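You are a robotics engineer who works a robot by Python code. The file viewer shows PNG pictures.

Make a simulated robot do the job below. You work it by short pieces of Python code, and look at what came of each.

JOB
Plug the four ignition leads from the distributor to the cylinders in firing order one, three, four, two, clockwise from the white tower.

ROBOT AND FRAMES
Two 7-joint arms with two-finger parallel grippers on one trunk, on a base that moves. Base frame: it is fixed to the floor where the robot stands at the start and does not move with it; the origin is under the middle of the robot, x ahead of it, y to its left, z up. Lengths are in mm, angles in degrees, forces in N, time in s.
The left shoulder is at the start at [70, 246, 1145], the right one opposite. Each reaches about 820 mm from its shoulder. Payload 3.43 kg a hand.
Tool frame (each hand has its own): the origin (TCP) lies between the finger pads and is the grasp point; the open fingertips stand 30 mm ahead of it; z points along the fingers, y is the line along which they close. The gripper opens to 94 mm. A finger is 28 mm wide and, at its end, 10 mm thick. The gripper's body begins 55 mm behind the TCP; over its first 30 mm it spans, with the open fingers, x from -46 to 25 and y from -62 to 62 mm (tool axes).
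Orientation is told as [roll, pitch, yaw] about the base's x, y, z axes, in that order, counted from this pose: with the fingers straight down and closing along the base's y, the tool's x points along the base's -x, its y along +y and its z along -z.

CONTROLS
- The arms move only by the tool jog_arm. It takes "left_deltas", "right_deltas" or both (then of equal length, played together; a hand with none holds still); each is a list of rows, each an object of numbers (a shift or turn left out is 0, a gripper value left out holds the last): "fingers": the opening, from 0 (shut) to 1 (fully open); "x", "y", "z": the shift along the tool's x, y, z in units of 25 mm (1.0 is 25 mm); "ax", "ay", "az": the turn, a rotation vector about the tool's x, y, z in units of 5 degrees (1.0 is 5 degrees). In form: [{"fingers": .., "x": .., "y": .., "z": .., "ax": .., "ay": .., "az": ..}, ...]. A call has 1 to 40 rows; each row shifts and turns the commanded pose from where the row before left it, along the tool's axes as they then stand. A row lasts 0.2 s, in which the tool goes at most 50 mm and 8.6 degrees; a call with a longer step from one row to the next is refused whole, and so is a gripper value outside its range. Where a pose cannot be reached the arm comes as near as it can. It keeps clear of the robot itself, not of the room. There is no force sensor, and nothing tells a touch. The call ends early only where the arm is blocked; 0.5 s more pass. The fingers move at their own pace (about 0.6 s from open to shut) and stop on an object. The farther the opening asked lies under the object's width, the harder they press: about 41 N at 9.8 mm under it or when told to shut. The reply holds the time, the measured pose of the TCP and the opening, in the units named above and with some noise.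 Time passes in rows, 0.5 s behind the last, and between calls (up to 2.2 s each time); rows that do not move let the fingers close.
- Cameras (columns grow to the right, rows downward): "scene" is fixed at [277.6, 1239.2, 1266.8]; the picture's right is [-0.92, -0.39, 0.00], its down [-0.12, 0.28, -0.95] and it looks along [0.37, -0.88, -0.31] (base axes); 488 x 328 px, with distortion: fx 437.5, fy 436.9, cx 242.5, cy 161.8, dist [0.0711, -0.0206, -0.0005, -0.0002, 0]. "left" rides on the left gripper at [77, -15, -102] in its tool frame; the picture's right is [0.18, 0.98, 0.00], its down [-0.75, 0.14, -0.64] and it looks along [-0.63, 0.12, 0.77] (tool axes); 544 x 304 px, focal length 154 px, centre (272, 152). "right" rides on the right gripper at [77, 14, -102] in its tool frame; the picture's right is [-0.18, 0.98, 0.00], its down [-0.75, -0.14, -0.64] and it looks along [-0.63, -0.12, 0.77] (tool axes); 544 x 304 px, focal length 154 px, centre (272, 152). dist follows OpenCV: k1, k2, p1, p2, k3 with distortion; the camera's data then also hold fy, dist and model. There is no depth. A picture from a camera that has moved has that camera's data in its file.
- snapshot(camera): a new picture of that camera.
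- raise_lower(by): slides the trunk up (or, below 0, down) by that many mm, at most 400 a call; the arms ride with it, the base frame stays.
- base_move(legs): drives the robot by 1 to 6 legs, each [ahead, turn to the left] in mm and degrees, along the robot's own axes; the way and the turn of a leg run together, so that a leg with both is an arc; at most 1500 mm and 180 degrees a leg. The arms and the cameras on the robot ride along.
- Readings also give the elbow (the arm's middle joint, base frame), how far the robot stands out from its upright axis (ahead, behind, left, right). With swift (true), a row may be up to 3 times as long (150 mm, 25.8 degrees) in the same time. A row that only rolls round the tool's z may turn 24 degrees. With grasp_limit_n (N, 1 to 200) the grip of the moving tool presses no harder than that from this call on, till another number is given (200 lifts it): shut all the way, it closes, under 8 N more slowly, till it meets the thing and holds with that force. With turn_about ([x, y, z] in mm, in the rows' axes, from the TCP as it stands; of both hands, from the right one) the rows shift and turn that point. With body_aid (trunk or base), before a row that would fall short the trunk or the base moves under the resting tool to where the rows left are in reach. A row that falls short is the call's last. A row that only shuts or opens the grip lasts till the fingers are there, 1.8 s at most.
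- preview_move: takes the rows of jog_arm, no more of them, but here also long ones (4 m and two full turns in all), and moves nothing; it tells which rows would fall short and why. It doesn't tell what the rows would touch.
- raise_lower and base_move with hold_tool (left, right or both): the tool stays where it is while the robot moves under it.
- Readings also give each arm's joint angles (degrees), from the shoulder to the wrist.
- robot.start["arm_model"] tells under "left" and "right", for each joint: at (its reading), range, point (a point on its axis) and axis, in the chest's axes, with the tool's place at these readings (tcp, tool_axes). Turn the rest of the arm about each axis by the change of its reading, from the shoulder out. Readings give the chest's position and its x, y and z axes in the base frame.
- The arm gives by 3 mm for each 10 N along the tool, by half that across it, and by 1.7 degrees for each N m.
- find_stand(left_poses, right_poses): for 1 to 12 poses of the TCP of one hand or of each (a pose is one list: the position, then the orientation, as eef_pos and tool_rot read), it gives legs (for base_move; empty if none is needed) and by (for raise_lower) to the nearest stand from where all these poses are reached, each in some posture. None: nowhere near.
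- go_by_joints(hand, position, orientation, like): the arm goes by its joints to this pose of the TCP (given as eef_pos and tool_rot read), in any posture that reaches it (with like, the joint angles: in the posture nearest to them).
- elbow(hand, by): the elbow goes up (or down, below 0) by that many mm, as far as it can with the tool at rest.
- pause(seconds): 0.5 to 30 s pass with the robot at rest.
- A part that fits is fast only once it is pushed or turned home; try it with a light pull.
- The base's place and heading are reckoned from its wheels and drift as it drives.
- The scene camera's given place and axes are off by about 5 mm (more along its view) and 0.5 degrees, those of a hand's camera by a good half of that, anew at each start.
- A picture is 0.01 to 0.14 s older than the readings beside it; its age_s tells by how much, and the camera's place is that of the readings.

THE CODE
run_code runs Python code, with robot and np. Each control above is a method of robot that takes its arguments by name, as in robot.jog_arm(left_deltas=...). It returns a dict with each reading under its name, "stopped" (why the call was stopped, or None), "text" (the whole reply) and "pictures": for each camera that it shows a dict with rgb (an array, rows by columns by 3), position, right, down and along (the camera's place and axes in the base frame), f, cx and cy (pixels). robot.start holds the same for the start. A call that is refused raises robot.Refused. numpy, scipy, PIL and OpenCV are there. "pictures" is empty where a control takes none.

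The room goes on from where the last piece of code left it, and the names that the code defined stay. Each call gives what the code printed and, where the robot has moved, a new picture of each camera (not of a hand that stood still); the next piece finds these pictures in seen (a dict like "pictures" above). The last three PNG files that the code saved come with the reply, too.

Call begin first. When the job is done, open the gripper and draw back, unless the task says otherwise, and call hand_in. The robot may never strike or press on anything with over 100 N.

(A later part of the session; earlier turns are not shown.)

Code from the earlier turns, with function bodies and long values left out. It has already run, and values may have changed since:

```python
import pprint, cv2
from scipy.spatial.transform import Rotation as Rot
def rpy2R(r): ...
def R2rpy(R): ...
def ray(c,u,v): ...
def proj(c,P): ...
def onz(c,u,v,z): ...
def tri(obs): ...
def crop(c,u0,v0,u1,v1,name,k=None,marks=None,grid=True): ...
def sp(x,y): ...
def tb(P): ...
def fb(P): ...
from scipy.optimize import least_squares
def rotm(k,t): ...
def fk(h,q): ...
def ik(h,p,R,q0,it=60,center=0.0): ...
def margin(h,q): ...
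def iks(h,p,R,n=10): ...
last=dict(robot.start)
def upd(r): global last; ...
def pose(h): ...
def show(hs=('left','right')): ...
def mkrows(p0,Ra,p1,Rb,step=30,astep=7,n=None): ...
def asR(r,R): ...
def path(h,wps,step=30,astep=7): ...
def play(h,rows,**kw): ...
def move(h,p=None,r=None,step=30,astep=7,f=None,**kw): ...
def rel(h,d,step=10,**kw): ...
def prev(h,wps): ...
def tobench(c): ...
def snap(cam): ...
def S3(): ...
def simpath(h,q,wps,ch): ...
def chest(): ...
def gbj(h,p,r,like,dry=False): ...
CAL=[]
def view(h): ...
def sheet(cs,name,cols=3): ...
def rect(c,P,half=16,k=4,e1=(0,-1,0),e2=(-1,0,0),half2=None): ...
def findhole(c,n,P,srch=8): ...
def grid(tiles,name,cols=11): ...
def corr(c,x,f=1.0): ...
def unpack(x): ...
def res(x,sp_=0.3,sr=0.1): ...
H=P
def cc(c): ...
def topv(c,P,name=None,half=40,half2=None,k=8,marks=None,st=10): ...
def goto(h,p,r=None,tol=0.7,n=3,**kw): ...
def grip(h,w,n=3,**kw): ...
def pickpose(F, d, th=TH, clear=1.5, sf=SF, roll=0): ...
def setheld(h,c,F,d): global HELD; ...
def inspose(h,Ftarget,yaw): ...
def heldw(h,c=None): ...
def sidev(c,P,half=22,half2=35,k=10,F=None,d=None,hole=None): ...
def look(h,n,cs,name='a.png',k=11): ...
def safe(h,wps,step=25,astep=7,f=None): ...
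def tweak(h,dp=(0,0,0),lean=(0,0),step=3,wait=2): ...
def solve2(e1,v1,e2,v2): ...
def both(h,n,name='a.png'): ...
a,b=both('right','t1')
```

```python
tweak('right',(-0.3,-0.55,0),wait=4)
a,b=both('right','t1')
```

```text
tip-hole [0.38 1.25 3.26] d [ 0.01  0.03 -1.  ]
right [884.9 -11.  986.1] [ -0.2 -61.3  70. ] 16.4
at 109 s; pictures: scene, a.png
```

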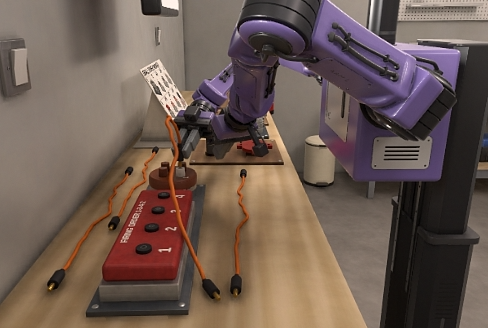

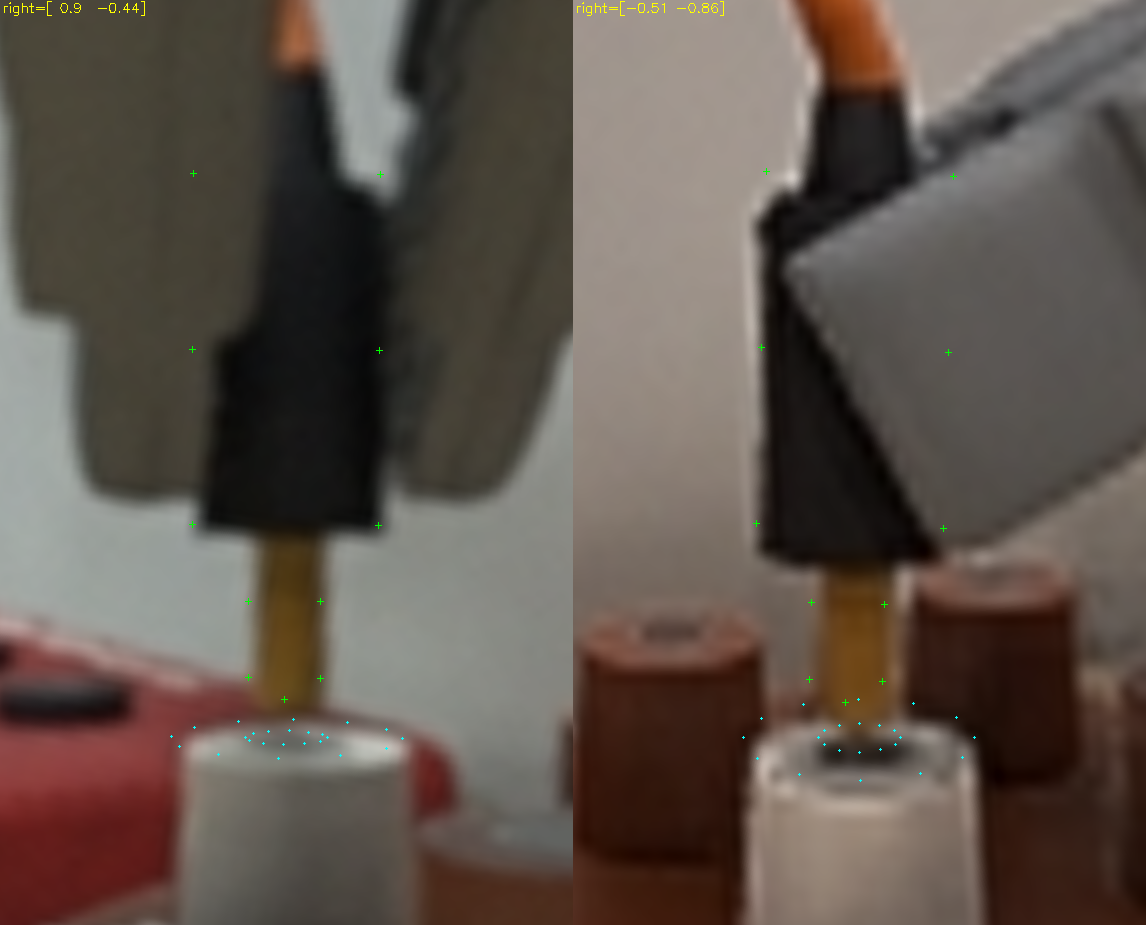

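```python
tweak('right',(0.45,-0.4,0),wait=1)
tweak('right',(0,0,-6),step=1.5)
a,b=both('right','t1')
```

```text
tip-hole [ 1.13 -0.29 -2.89] d [ 0.01  0.03 -1.  ]
right [885.8 -12.5 980. ] [ -0.1 -61.2  70. ] 16.4
at 111 s; pictures: scene, right, a.png
```

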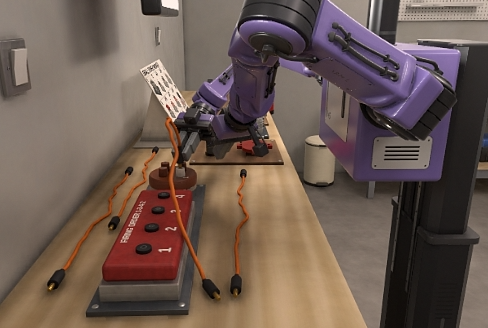

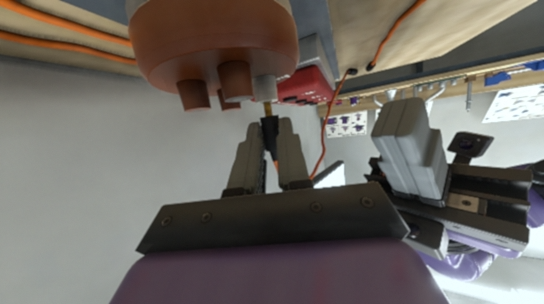

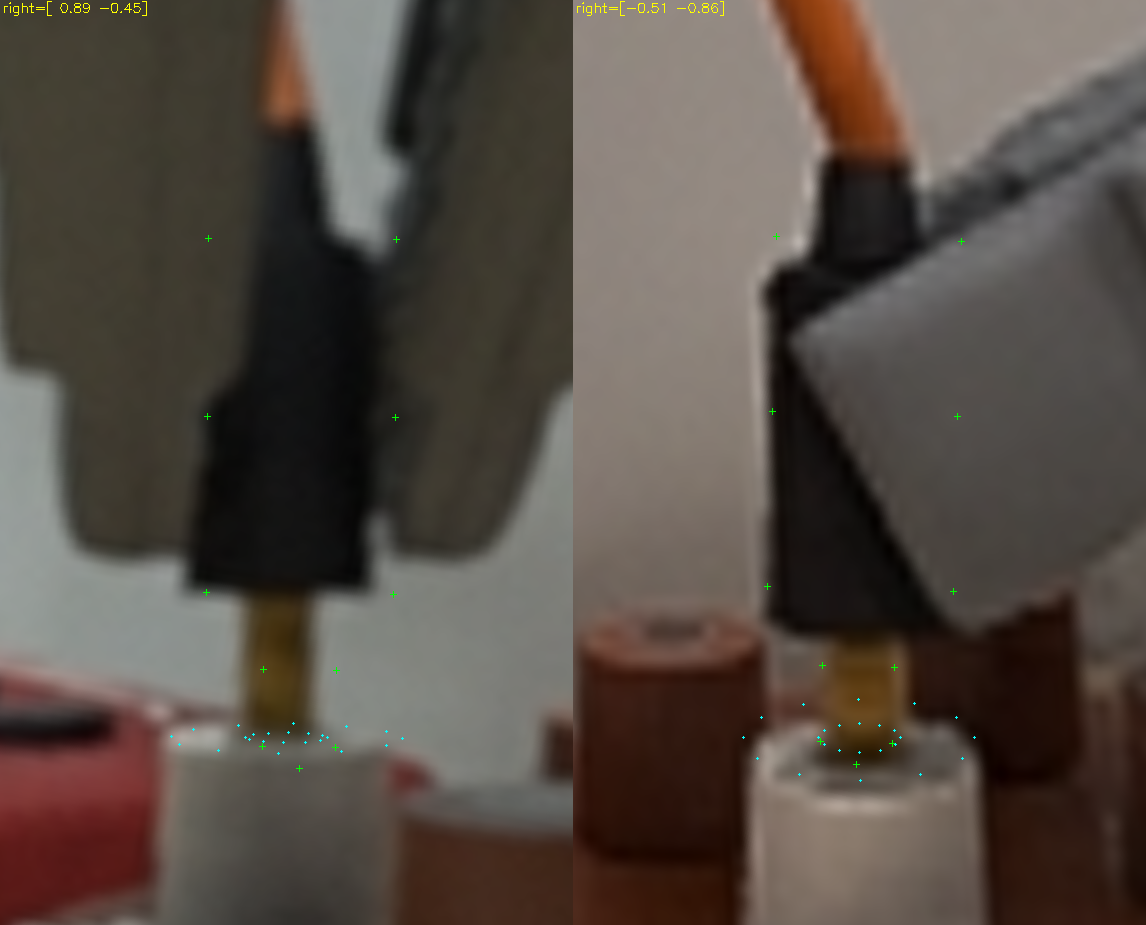

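```python
for i in range(2):
    tweak('right',(0,0,-6),step=1.5);print(pose('right')[0])
a,b=both('right','t1')
```

```text
[886.34 -12.   976.3 ]
[884.5  -11.69 972.1 ]
tip-hole [  0.29   0.77 -10.56] d [ 0.01  0.03 -1.  ]
right [884.5 -11.7 972.1] [ -0.7 -61.7  70.3] 16.4
at 114 s; pictures: scene, right, a.png
```

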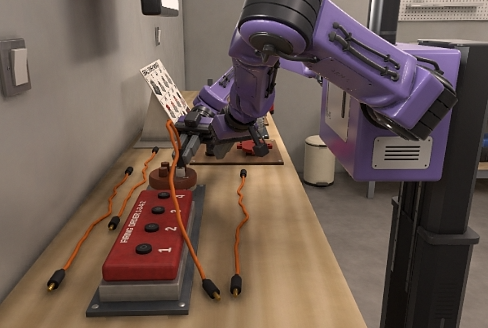

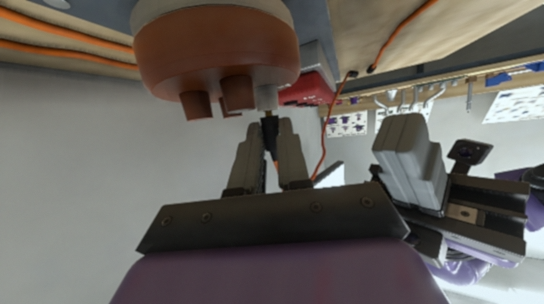

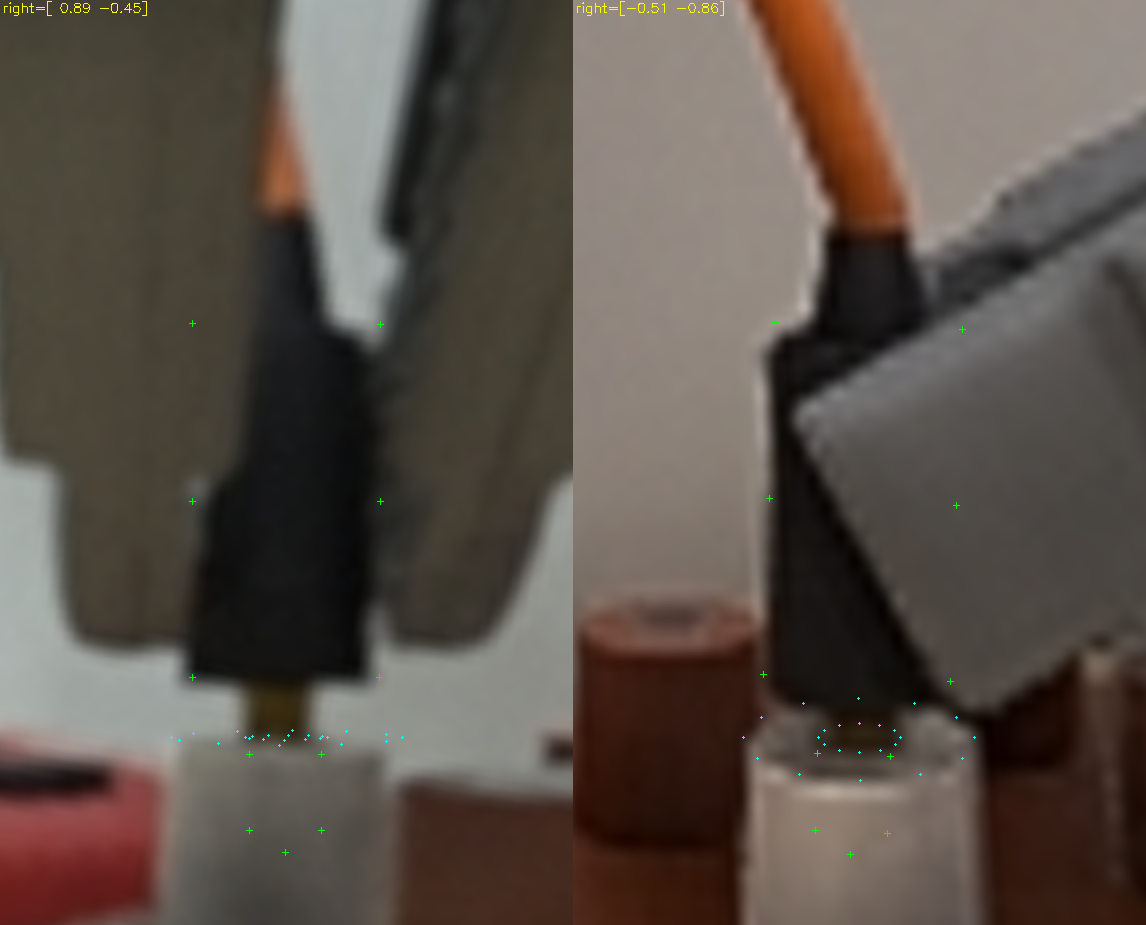

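```python
tweak('right',(0,0,-7),step=1.5);print(pose('right')[0])
a,b=both('right','t1')
```

```text
[885.17 -11.9  966.9 ]
tip-hole [  1.08   0.69 -15.66] d [ 0.02  0.04 -1.  ]
right [885.2 -11.9 966.9] [ -0.9 -61.9  70.5] 16.4
at 115 s; pictures: scene, right, a.png
```

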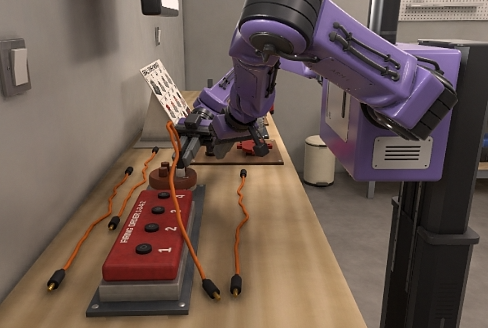

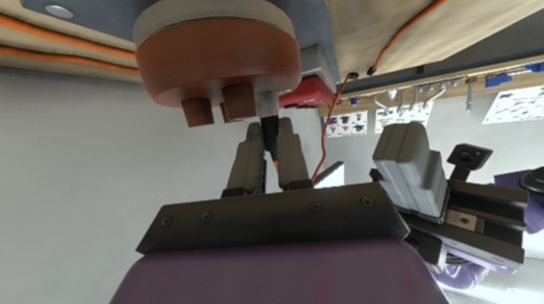

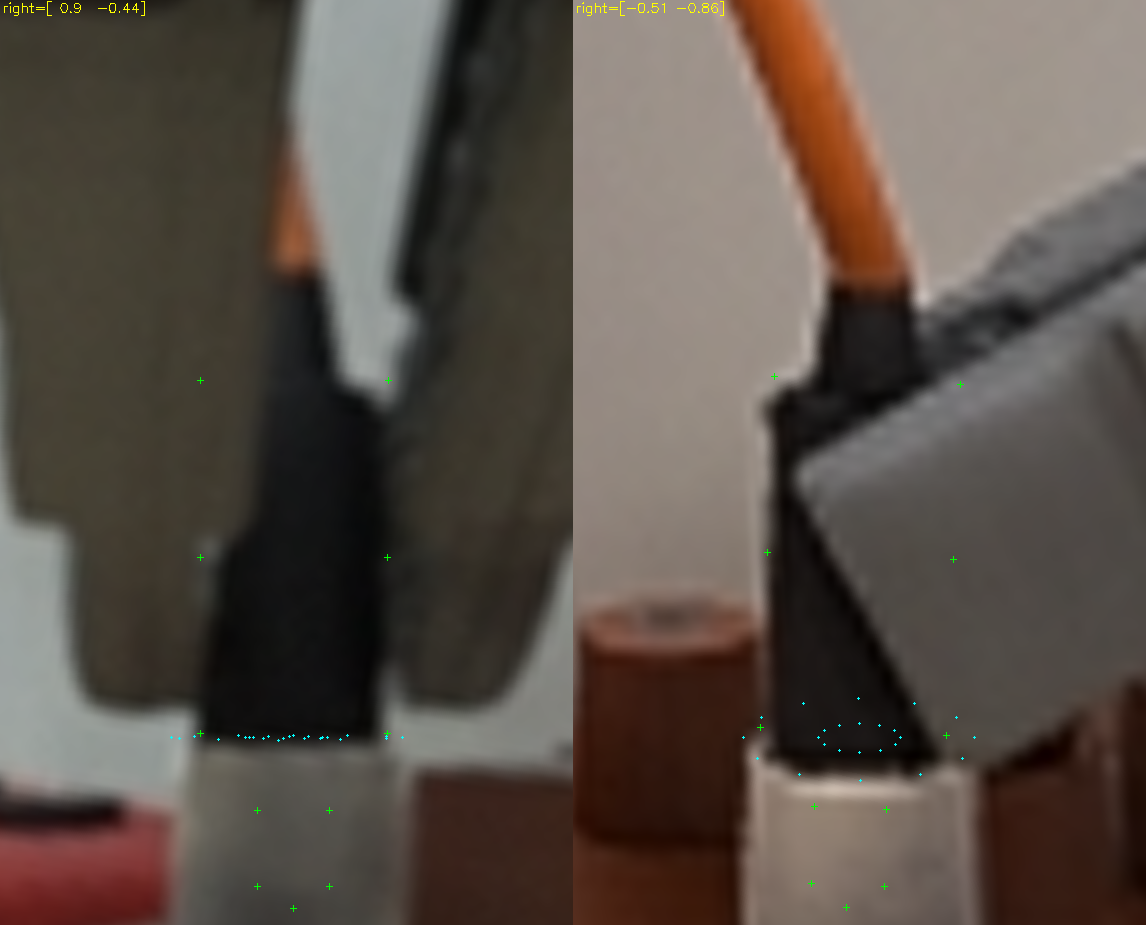

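```python
tweak('right',(0,0,-2),step=1);print(pose('right')[0],R2rpy(pose('right')[1]))
for i in range(4):
    tweak('right',(0,0,2),step=1);print(pose('right')[0],R2rpy(pose('right')[1]))
a,b=both('right','t1')
```

```text
[885.17 -11.9  966.8 ] [ -1.  -62.1  70.6]
[885.17 -11.9  966.8 ] [ -0.9 -62.   70.5]
[885.31 -11.85 966.9 ] [ -0.8 -61.9  70.4]
[885.48 -11.71 967.  ] [ -0.5 -61.6  70.3]
[883.96 -10.23 967.6 ] [ -0.2 -61.2  69.9]
tip-hole [ -0.57   1.94 -15.28] d [ 0.01  0.03 -1.  ]
right [884.  -10.2 967.6] [ -0.2 -61.2  69.9] 16.4
at 120 s; pictures: scene, a.png
```

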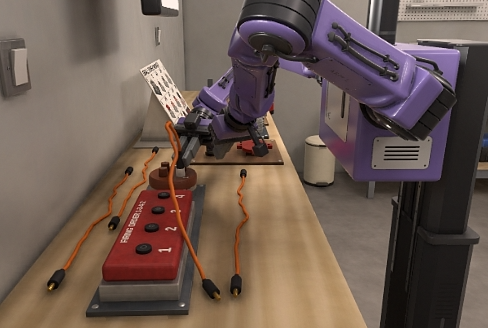

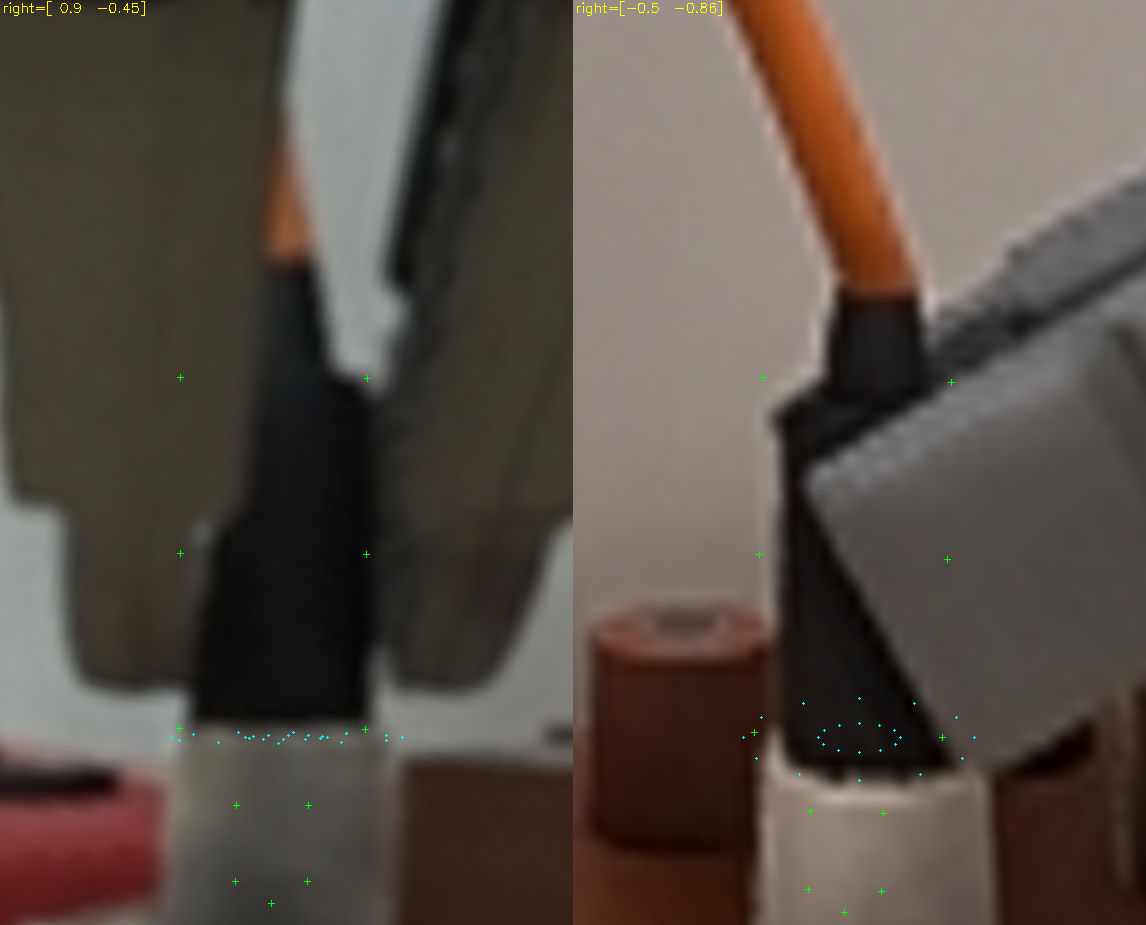

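```python
tweak('right',(0,0,1.0),step=1);print(pose('right')[0])
a,b=both('right','t1','a.png')
tweak('right',(0,0,-5),step=1.5);print(pose('right')[0])
tweak('right',(0,0,3.5),step=1.5);print(pose('right')[0])
grip('right',30,4)
play('right',[dict(z=-0.4)]*5+[{}])
a,b=both('right','t1','b.png')
```

```text
[884.14 -10.09 967.7 ]
tip-hole [ -0.54   1.88 -15.32] d [ 0.    0.02 -1.  ]
right [884.1 -10.1 967.7] [ -0.1 -60.9  69.9] 16.4
[883.79 -10.37 967.4 ]
[883.92 -10.32 967.5 ]
tip-hole [-14.59 -41.3    8.46] d [ 0.01  0.03 -1.  ]
right [869.9 -53.5 991.3] [ -0.3 -61.3  70.1] 30.4
at 126 s; pictures: scene, right, a.png, b.png
```

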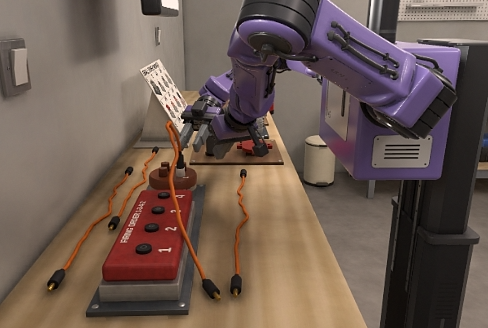

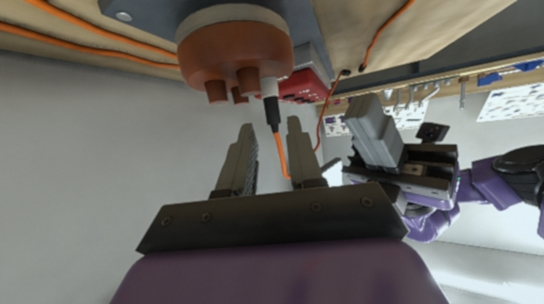

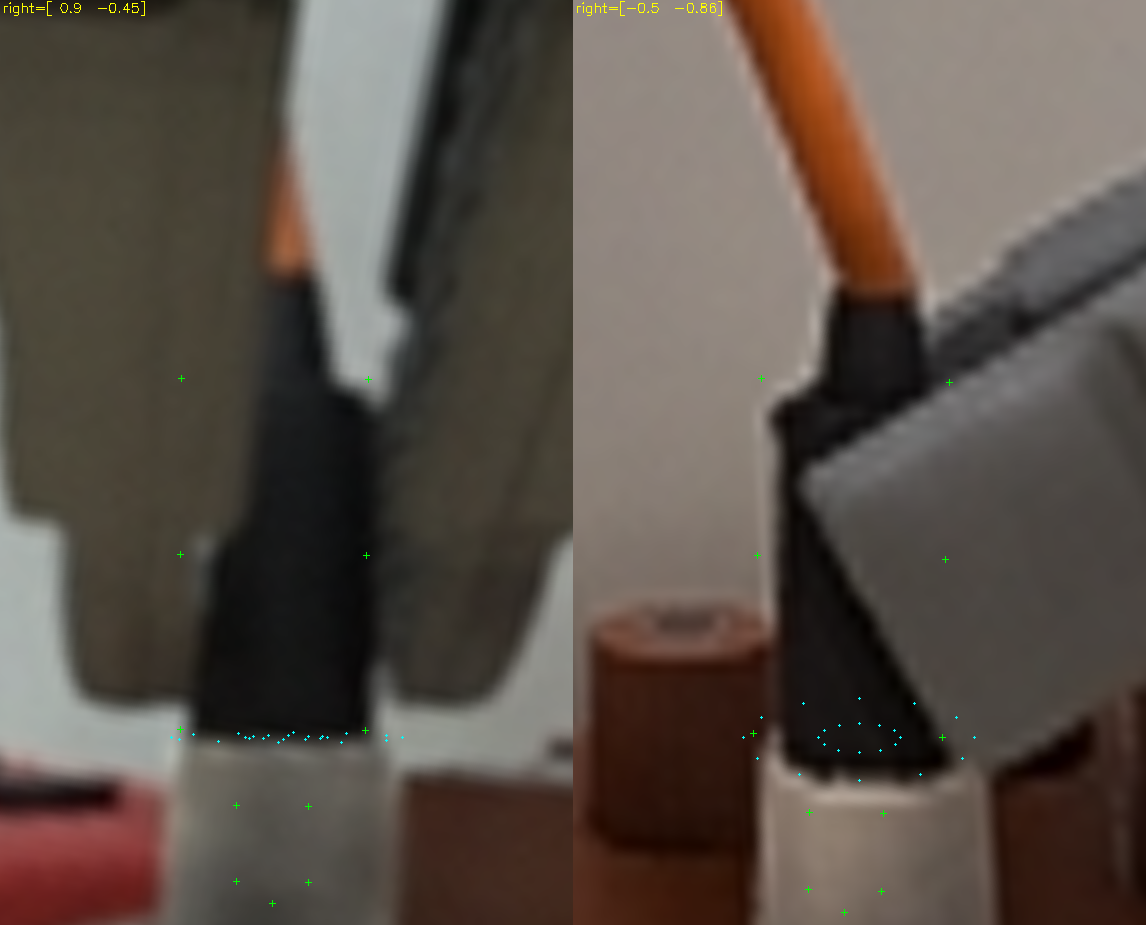

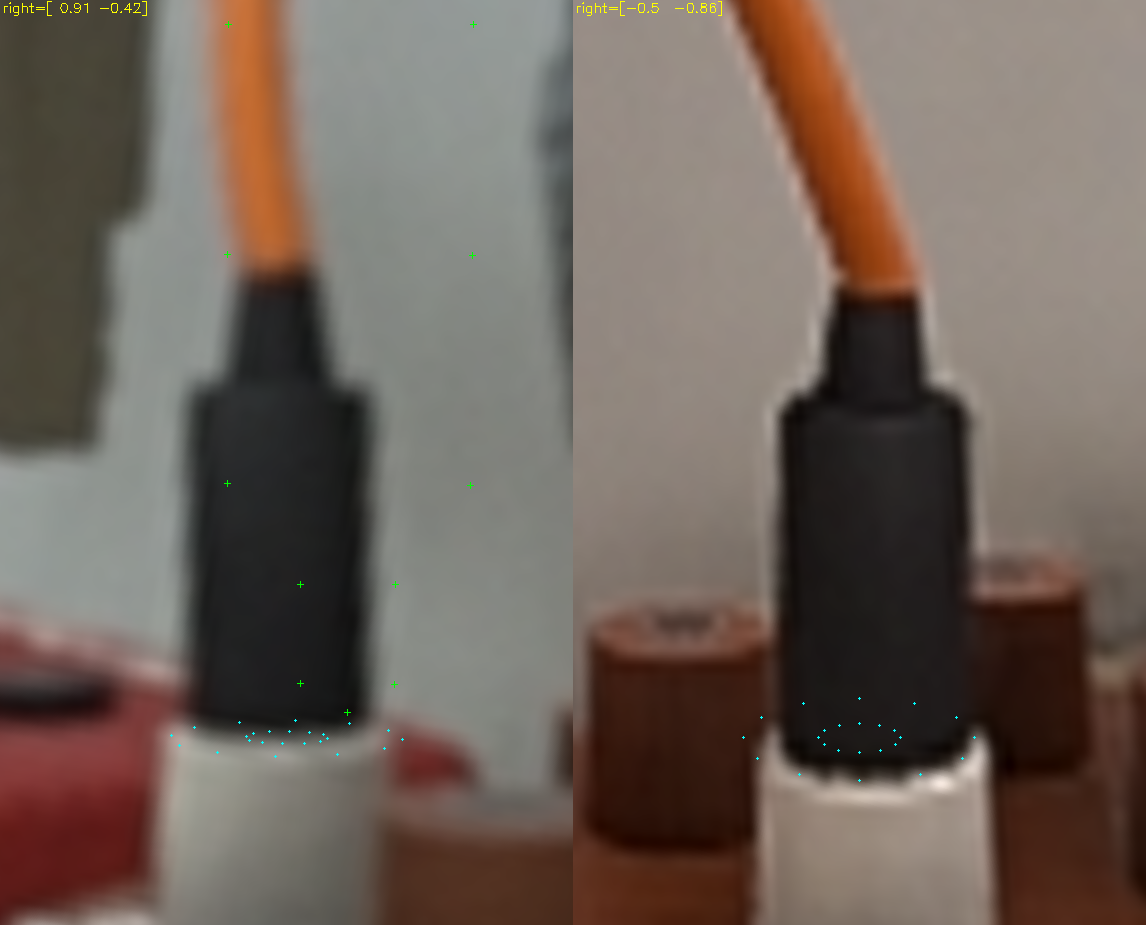

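```python
V=S3()
print(onz(V['scene'],210,285,859),onz(V['scene'],216,300,855))
ok=safe('left',[((780,80,1020),(0,-25,-60)),((770,200,1050),(0,-5,-70)),((780,340,1020),(0,20,-90))],f=0.4)
robot.pause(seconds=0.5)
a=view('left');show()
topv(cc(a),(805,360,858.8),'a.png',half=80,half2=55,k=7)
```

```text
[807.52 390.22 859.  ] [796.93 424.56 855.  ]
left [ 778.2  340.6 1018.8] [  0.   19.8 -89.9] grip 38.1 q [150, 58, 38, 134, -41, -111, 7] elb [ 592.  539. 1282.]
right [869.9 -53.3 991.3] [ -0.2 -61.3  70. ] grip 30.4 q [111, 72, 56, 127, -43, -24, -45] elb [ 599. -454. 1170.]
chest [ 414.7   62.2 1143.8] hd 0.0 t 129.3
at 130 s; pictures: scene, left, a.png
```

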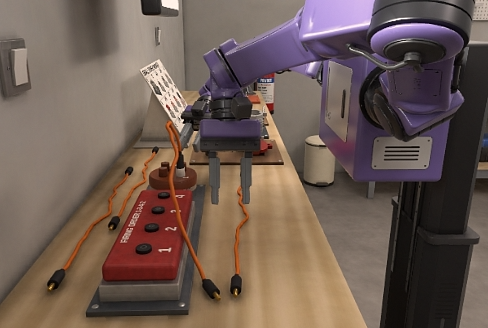

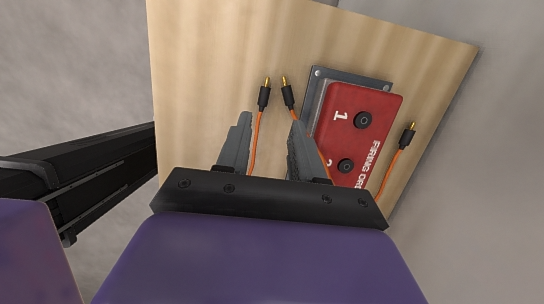

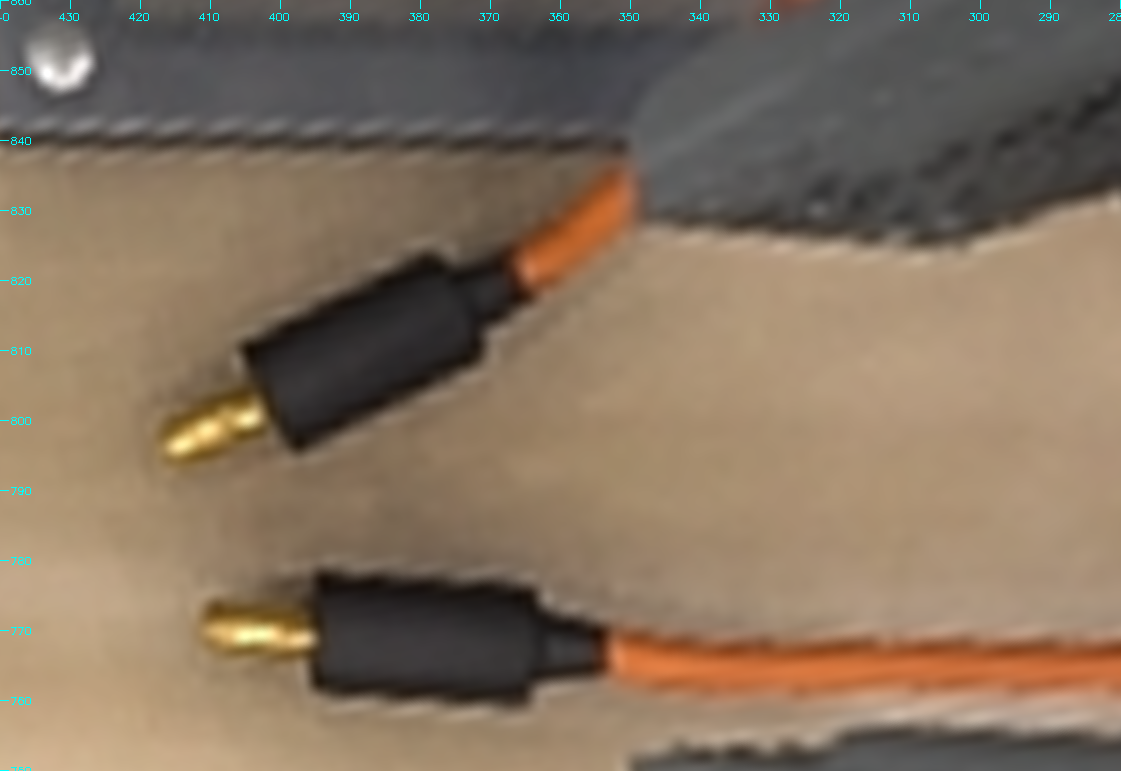

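```python
vs=[a]
for p,r in [((770,400,960),(0,-10,-40)),((800,360,990),(0,0,-70))]:
    if safe('left',[(np.array(p),r)]):
        robot.pause(seconds=0.5);vs.append(view('left'))
show(['left'])
grid([topv(cc(c),(810,385,862),half=45,half2=35,k=7) for c in vs],'a.png',2)
```

```text
left [799.2 360.8 991. ] [  0.2  -0.2 -70. ] grip 38.1 q [149, 76, 35, 130, -47, -102, 9] elb [ 551.  584. 1209.]
chest [ 414.5   62.6 1143.5] hd 0.0 t 134.4
at 135 s; pictures: scene, left, a.png
```

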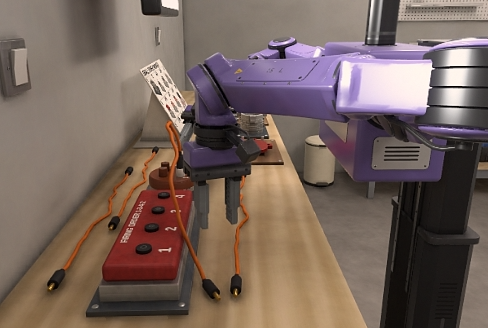

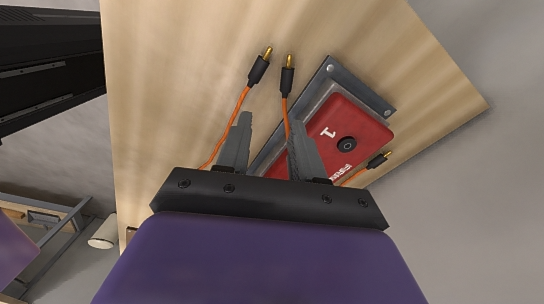

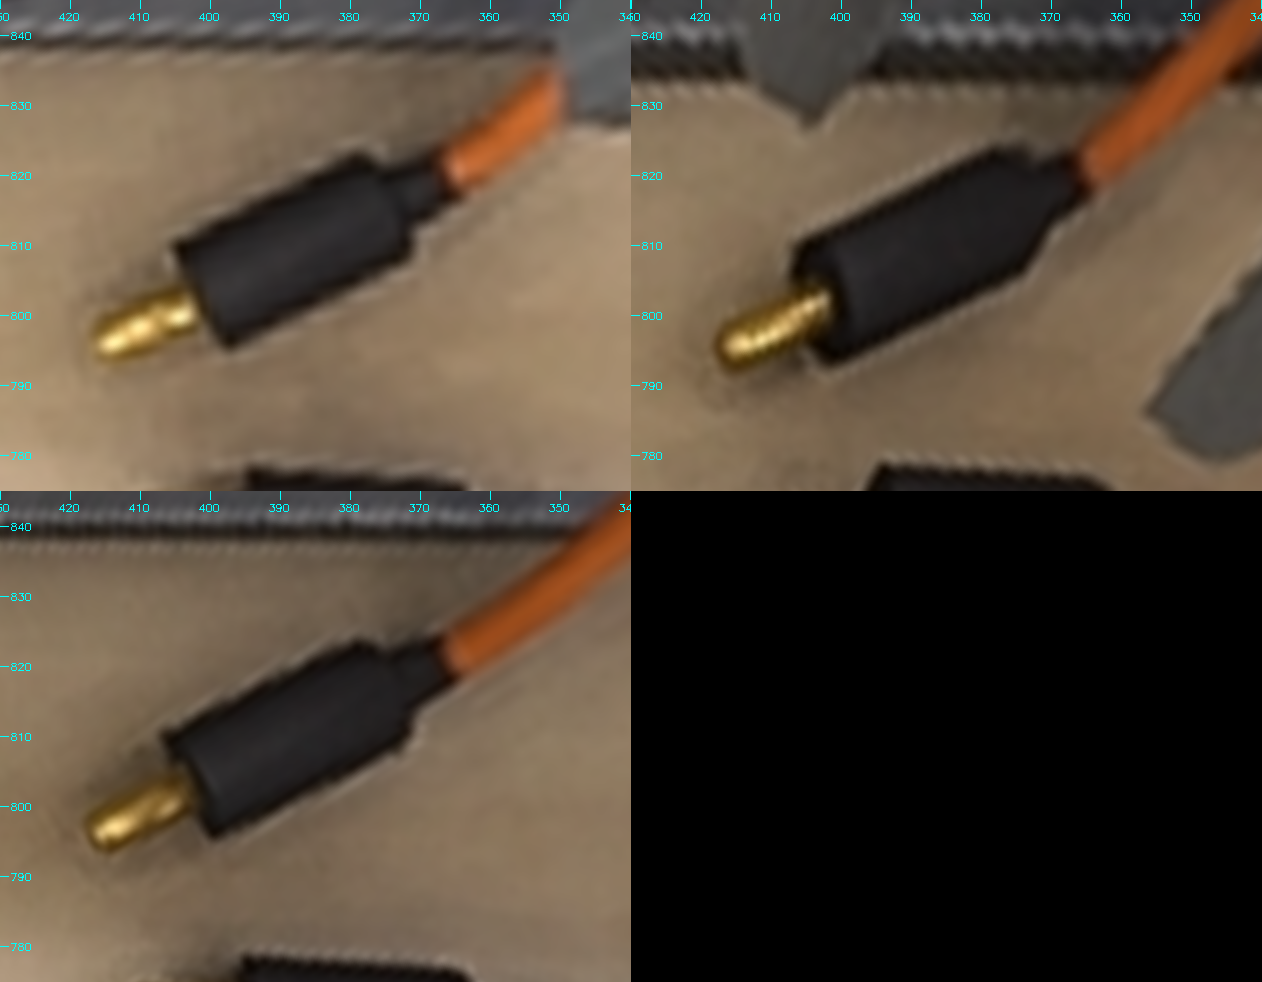

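```python
from scipy.spatial import ConvexHull
_t=np.linspace(0,2*np.pi,24,endpoint=False)
def rings(F,d,spec):
    e1=np.cross(d,[0.3,0.5,0.81]);e1/=np.linalg.norm(e1);e2=np.cross(d,e1)
    return np.vstack([F+s_*d+r_*(np.cos(_t)[:,None]*e1+np.sin(_t)[:,None]*e2) for s_,r_ in spec])
PARTS=dict(body=[(0,8.5),(-32,8.5)],rel=[(-32,4.9),(-42,3.8)],pin=[(0,3.3),(14.5,3.3),(16,2.0)])
def cover(c,F,d,part,px,sh):
    uv=proj(c,rings(F,d,PARTS[part]))+sh;eq=ConvexHull(uv).equations
    sd=(px@eq[:,:2].T+eq[:,2]).max(1);return 1/(1+np.exp(np.clip(sd/0.35,-30,30)))
def dirv(az,el): az,el=np.radians([az,el]);return np.array([np.cos(az)*np.cos(el),np.sin(az)*np.cos(el),np.sin(el)])
def fitplug(cs,F0,d0,name='a.png',zprior=None):
    cs=[cc(c) for c in cs];d0=np.array(d0,float);d0/=np.linalg.norm(d0)
    x=np.r_[F0,np.degrees(np.arctan2(d0[1],d0[0])),np.degrees(np.arcsin(d0[2])),np.zeros(2*len(cs))]
    for rnd,pad in enumerate((6,3,3)):
        data=[]
        for i,c in enumerate(cs):
            F,d=x[:3],dirv(*x[3:5]);m=np.zeros(c['rgb'].shape[:2],np.uint8)
            for pt in PARTS: cv2.fillConvexPoly(m,cv2.convexHull(np.round(proj(c,rings(F,d,PARTS[pt]))+x[5+2*i:7+2*i]).astype(np.int32)),1)
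            m2=cv2.dilate(m,cv2.getStructuringElement(cv2.MORPH_ELLIPSE,(2*pad+1,)*2));v,u=np.nonzero(m2)
            I=c['rgb'][v,u].astype(float);bg=np.median(I[m[v,u]==0,0]);fg=np.percentile(I[:,0],15)
            D=np.clip(((bg+fg)/2-I[:,0])/(0.6*(bg-fg))+0.5,0,1)
            data.append((np.stack([u,v],1).astype(float),D))
        def rf(x):
            F,d=x[:3],dirv(*x[3:5]);r=[]
            for i,c in enumerate(cs):
                px,D=data[i];sh=x[5+2*i:7+2*i]
                M=np.maximum(cover(c,F,d,'body',px,sh),cover(c,F,d,'rel',px,sh))
                if (c['position']-F)@d>0:M=M*(1-cover(c,F,d,'pin',px,sh))
                r+=[M-D,sh/0.8*0.7]
            if zprior is not None:r.append([(x[2]-zprior)/0.5*0.7])
            return np.concatenate(r)
        x=least_squares(rf,x,loss='soft_l1',f_scale=0.4,diff_step=None,x_scale=1.0,max_nfev=40).x
    F,d=x[:3],dirv(*x[3:5]);tiles=[]
    for i,c in enumerate(cs):
        u,v=proj(c,F-12*d)[0];k=5;u0,v0=int(u)-45,int(v)-45
        o=cv2.warpAffine(np.ascontiguousarray(c['rgb']),np.array([[k,0,-u0*k],[0,k,-v0*k]],float),(90*k,90*k),flags=cv2.INTER_CUBIC)
        for pt in PARTS: cv2.polylines(o,[cv2.convexHull(np.round((proj(c,rings(F,d,PARTS[pt]))+x[5+2*i:7+2*i]-[u0,v0])*k).astype(np.int32))],True,(0,255,0),1)
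        tiles.append(o)
    grid(tiles,name,min(3,len(tiles)));print('F',F,'az,el',x[3:5],'shifts',x[5:]);return F,d
F,d=fitplug(vs,(803,401,859),(-0.42,0.9,-0.1),zprior=859)
```

```text
F [802.54 403.15 859.12] az,el [117.08   0.38] shifts [-0.17  0.19 -0.13  0.19  0.2  -0.02]
at 135 s; pictures: a.png
```

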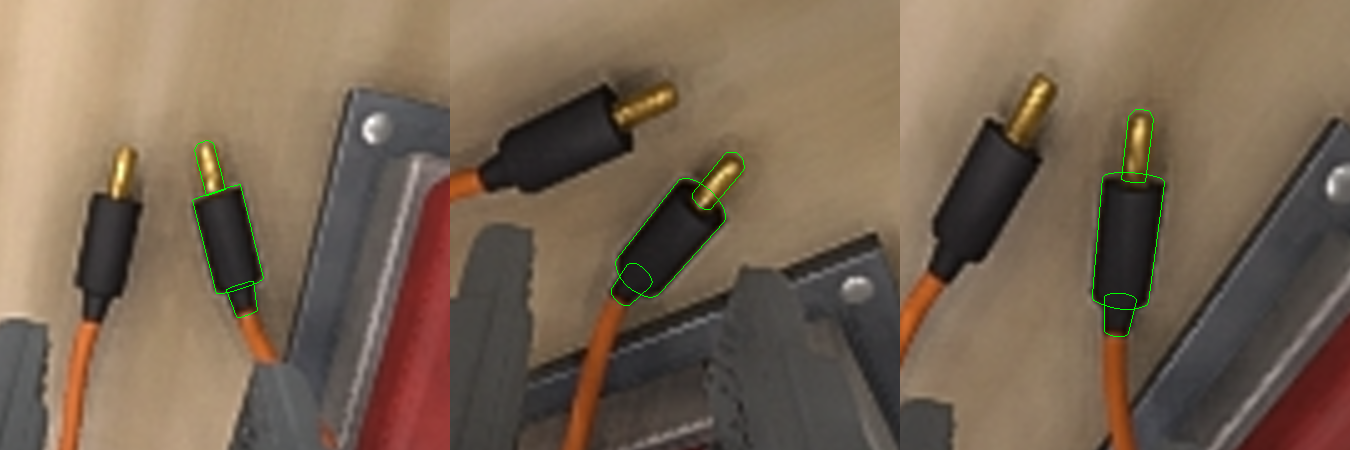

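```python
def pick2(F,d,az,th,clear=1.5,roll=0):
    d=np.array([d[0],d[1],0.]);d/=np.linalg.norm(d);d2=dirv(az,0);M=np.array(F)-22*d
    t=np.radians(th);return pickpose(M+22*d2,d2,th,clear,14*np.cos(t)+30*np.sin(t)+3.5,roll)
p,R=pick2(F,d,105,22)
def bodypts(p,R,w=32):
    L=[(x,y,z) for x in(-25,25) for y in(-45,45) for z in(-55,-102)]+[(-46,y,z) for y in(-13,13) for z in(-62,-100)]+[(x,y*(w/2+10),30) for x in(-14,14) for y in(-1,1)]+[(x,y*(w/2+15),z) for x in(-14,14) for y in(-1,1) for z in(2,-50)]
    return np.array([p+R@np.array(l) for l in L])
print(bodypts(p,R).round())
topv(cc(CAL[13]),(915,340,921),'b.png',half=110,half2=80,k=5)
ok=safe('left',[(p+[0,0,90],R),(p+[0,0,40],R)],f=32/94)
robot.pause(seconds=0.5)
a=view('left');show(['left'])
topv(cc(a),(805,385,858.8),'a.png',half=60,half2=45,k=8)
```

```text
[[782. 324. 926.]
 [786. 307. 970.]
 [869. 347. 926.]
 [873. 330. 970.]
 [770. 369. 945.]
 [774. 352. 989.]
 [857. 392. 945.]
 [861. 375. 989.]
 [819. 311. 925.]
 [822. 297. 960.]
 [844. 318. 925.]
 [847. 304. 960.]
 [789. 370. 852.]
 [840. 383. 852.]
 [783. 395. 862.]
 [833. 408. 862.]
 [787. 358. 878.]
 [792. 339. 926.]
 [847. 374. 878.]
 [852. 355. 926.]
 [781. 383. 888.]
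 [786. 364. 936.]
 [840. 399. 888.]
 [845. 381. 936.]]
left [813.9 378.9 926. ] [  0.1  22.3 -75.1] grip 32.2 q [133, 54, 33, 123, -56, -100, 12] elb [ 635.  531. 1253.]
chest [ 414.2   61.9 1145.7] hd 0.0 t 136.7
at 137 s; pictures: scene, left, b.png, a.png
```

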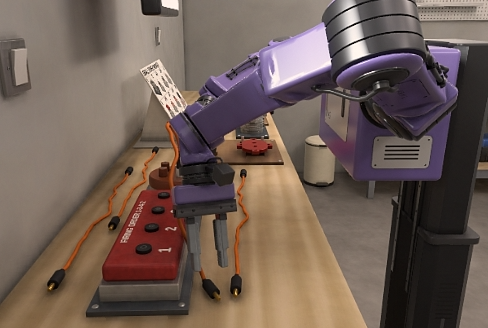

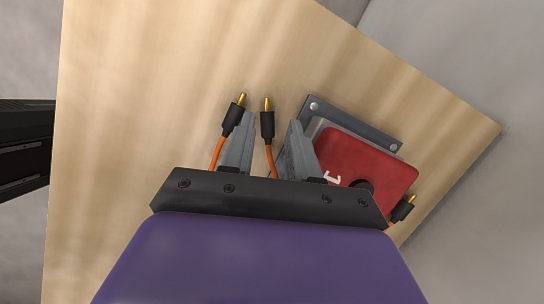

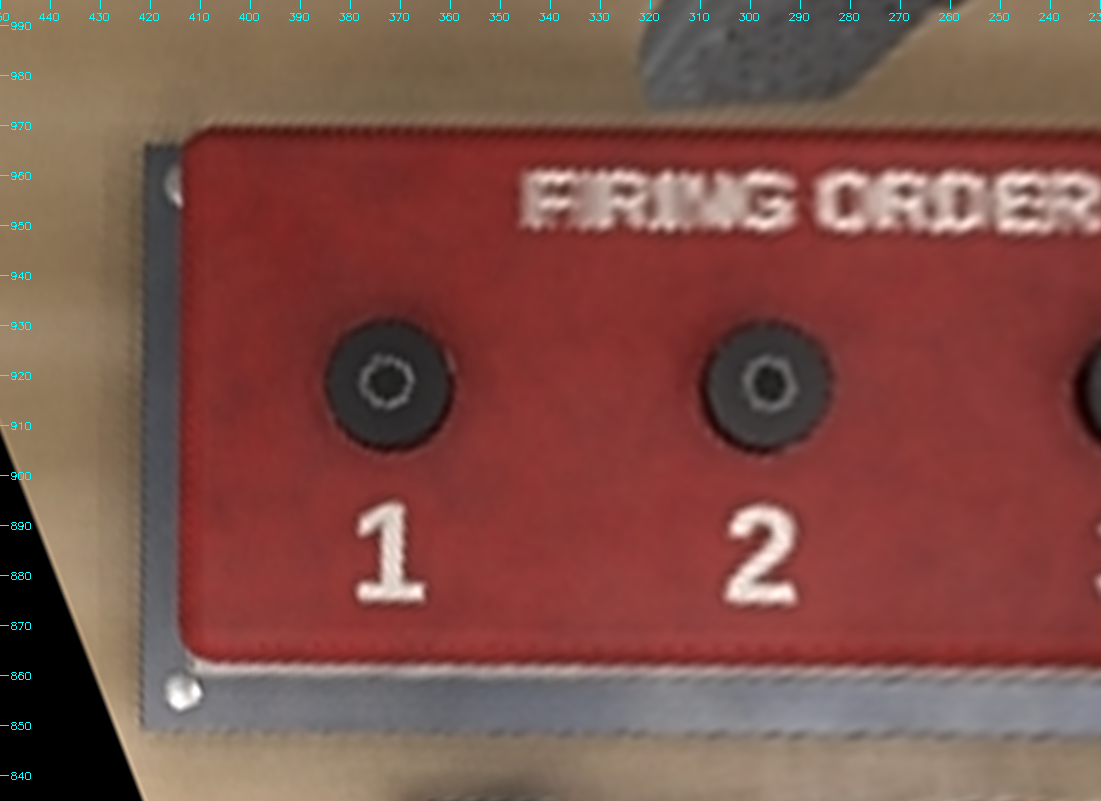

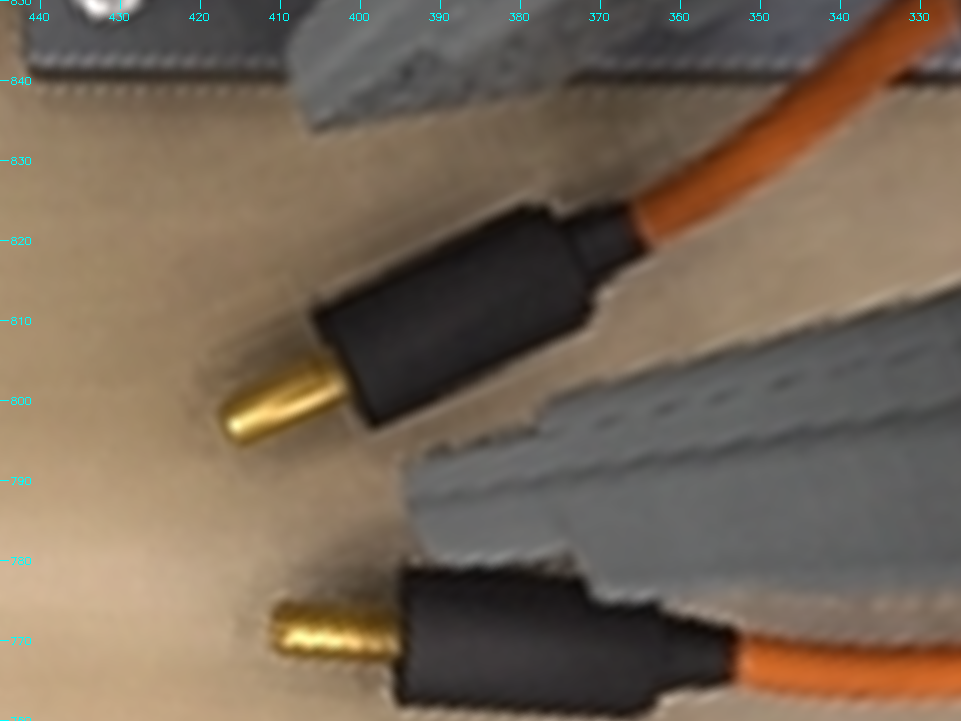

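```python
grip('left',28.5,3)
p,R=pick2(F+[-0.5,-0.5,0],d,105,22)
def go1(h,p,R,step=10):
    pp,RR=pose(h);return play(h,mkrows(pp,RR,np.array(p,float),R,step)+[{}])
go1('left',p+[0,0,10],R);print(pose('left')[0]-p)
go1('left',p,R,4);print(pose('left')[0]-p)
a=view('left')
grip('left',0,4)
b=view('left');show(['left'])
grid([topv(cc(c),(808,385,858.8),half=45,half2=35,k=7) for c in(a,b)],'a.png',2)
```

```text
[ 1.31 -1.79  8.94]
[-1.22  0.37 -0.36]
left [812.5 377.8 884.7] [  0.   21.8 -75.1] grip 15.4 q [127, 54, 33, 122, -62, -94, 12] elb [ 647.  530. 1234.]
chest [ 413.7   60.5 1143.4] hd 0.0 t 142.0
at 142 s; pictures: scene, left, a.png
```

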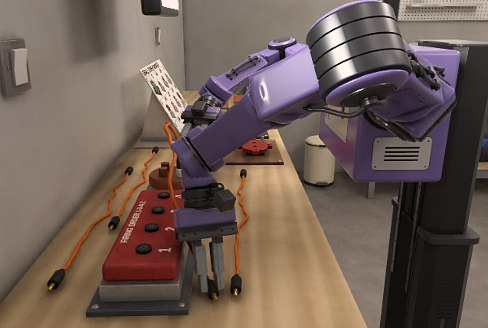

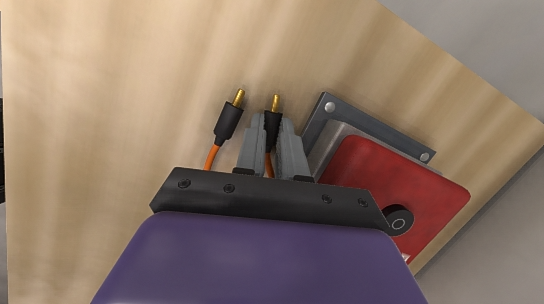

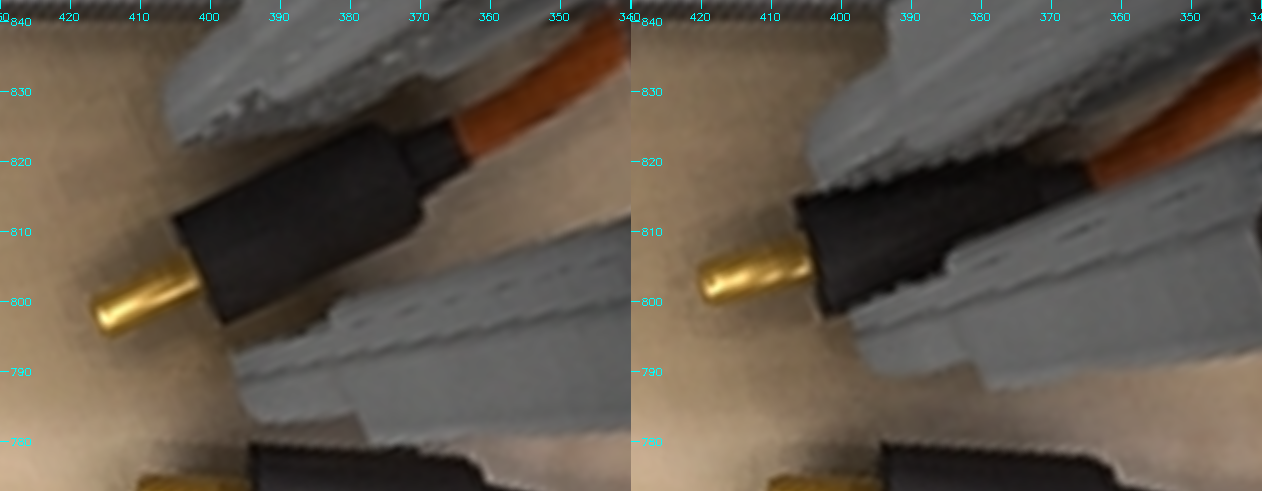

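```python
setheld('left',b,(806.2,404.8,859),dirv(104.5,0))
p1,R1=inspose('left',H['c1']+[0,0,45],-50)
print(p1,R2rpy(R1))
p,R=pose('left')
ok=safe('left',[(p+[-3,0,55],R),((850,370,1000),(0,-10,-70)),(p1+[0,0,10],R1),(p1,R1)],step=20,astep=6)
if ok: ok=safe('right',[((820,-50,1030),(0,-40,80)),((795,60,1020),(0,-40,85)),((800,250,1000),(0,-42,85)),((822,345,985),(0,-42,85))],f=0)
show()
if ok:
    p1,R1=inspose('left',H['c1']+[0,0,24],-50);go1('left',p1,R1,6);robot.pause(seconds=0.5)
    a,b=both('left','c1')
```

```text
held (array([16.16,  0.84, 34.14]), array([0.93, 0.01, 0.37]))
[900.08 391.02 998.84] [ -1.08 -68.2  -49.03]
left [900.7 392.2 996.8] [ -1.7 -68.3 -47.9] grip 15.4 q [147, 112, 31, 116, -43, -50, -44] elb [ 454.  583. 1052.]
right [821.7 345.2 985.7] [ -0.  -42.   85.4] grip 0.1 q [114, -14, 65, 79, -45, -29, -1] elb [ 740.  -87. 1245.]
chest [ 414.5   61.7 1144.5] hd 0.0 t 151.6
tip-hole [-0.86 -0.58  8.72] d [-0.  0. -1.]
left [899.3 390.4 978.6] [ -1.  -68.1 -49.1] 15.4
at 153 s; pictures: scene, right, left, a.png
```

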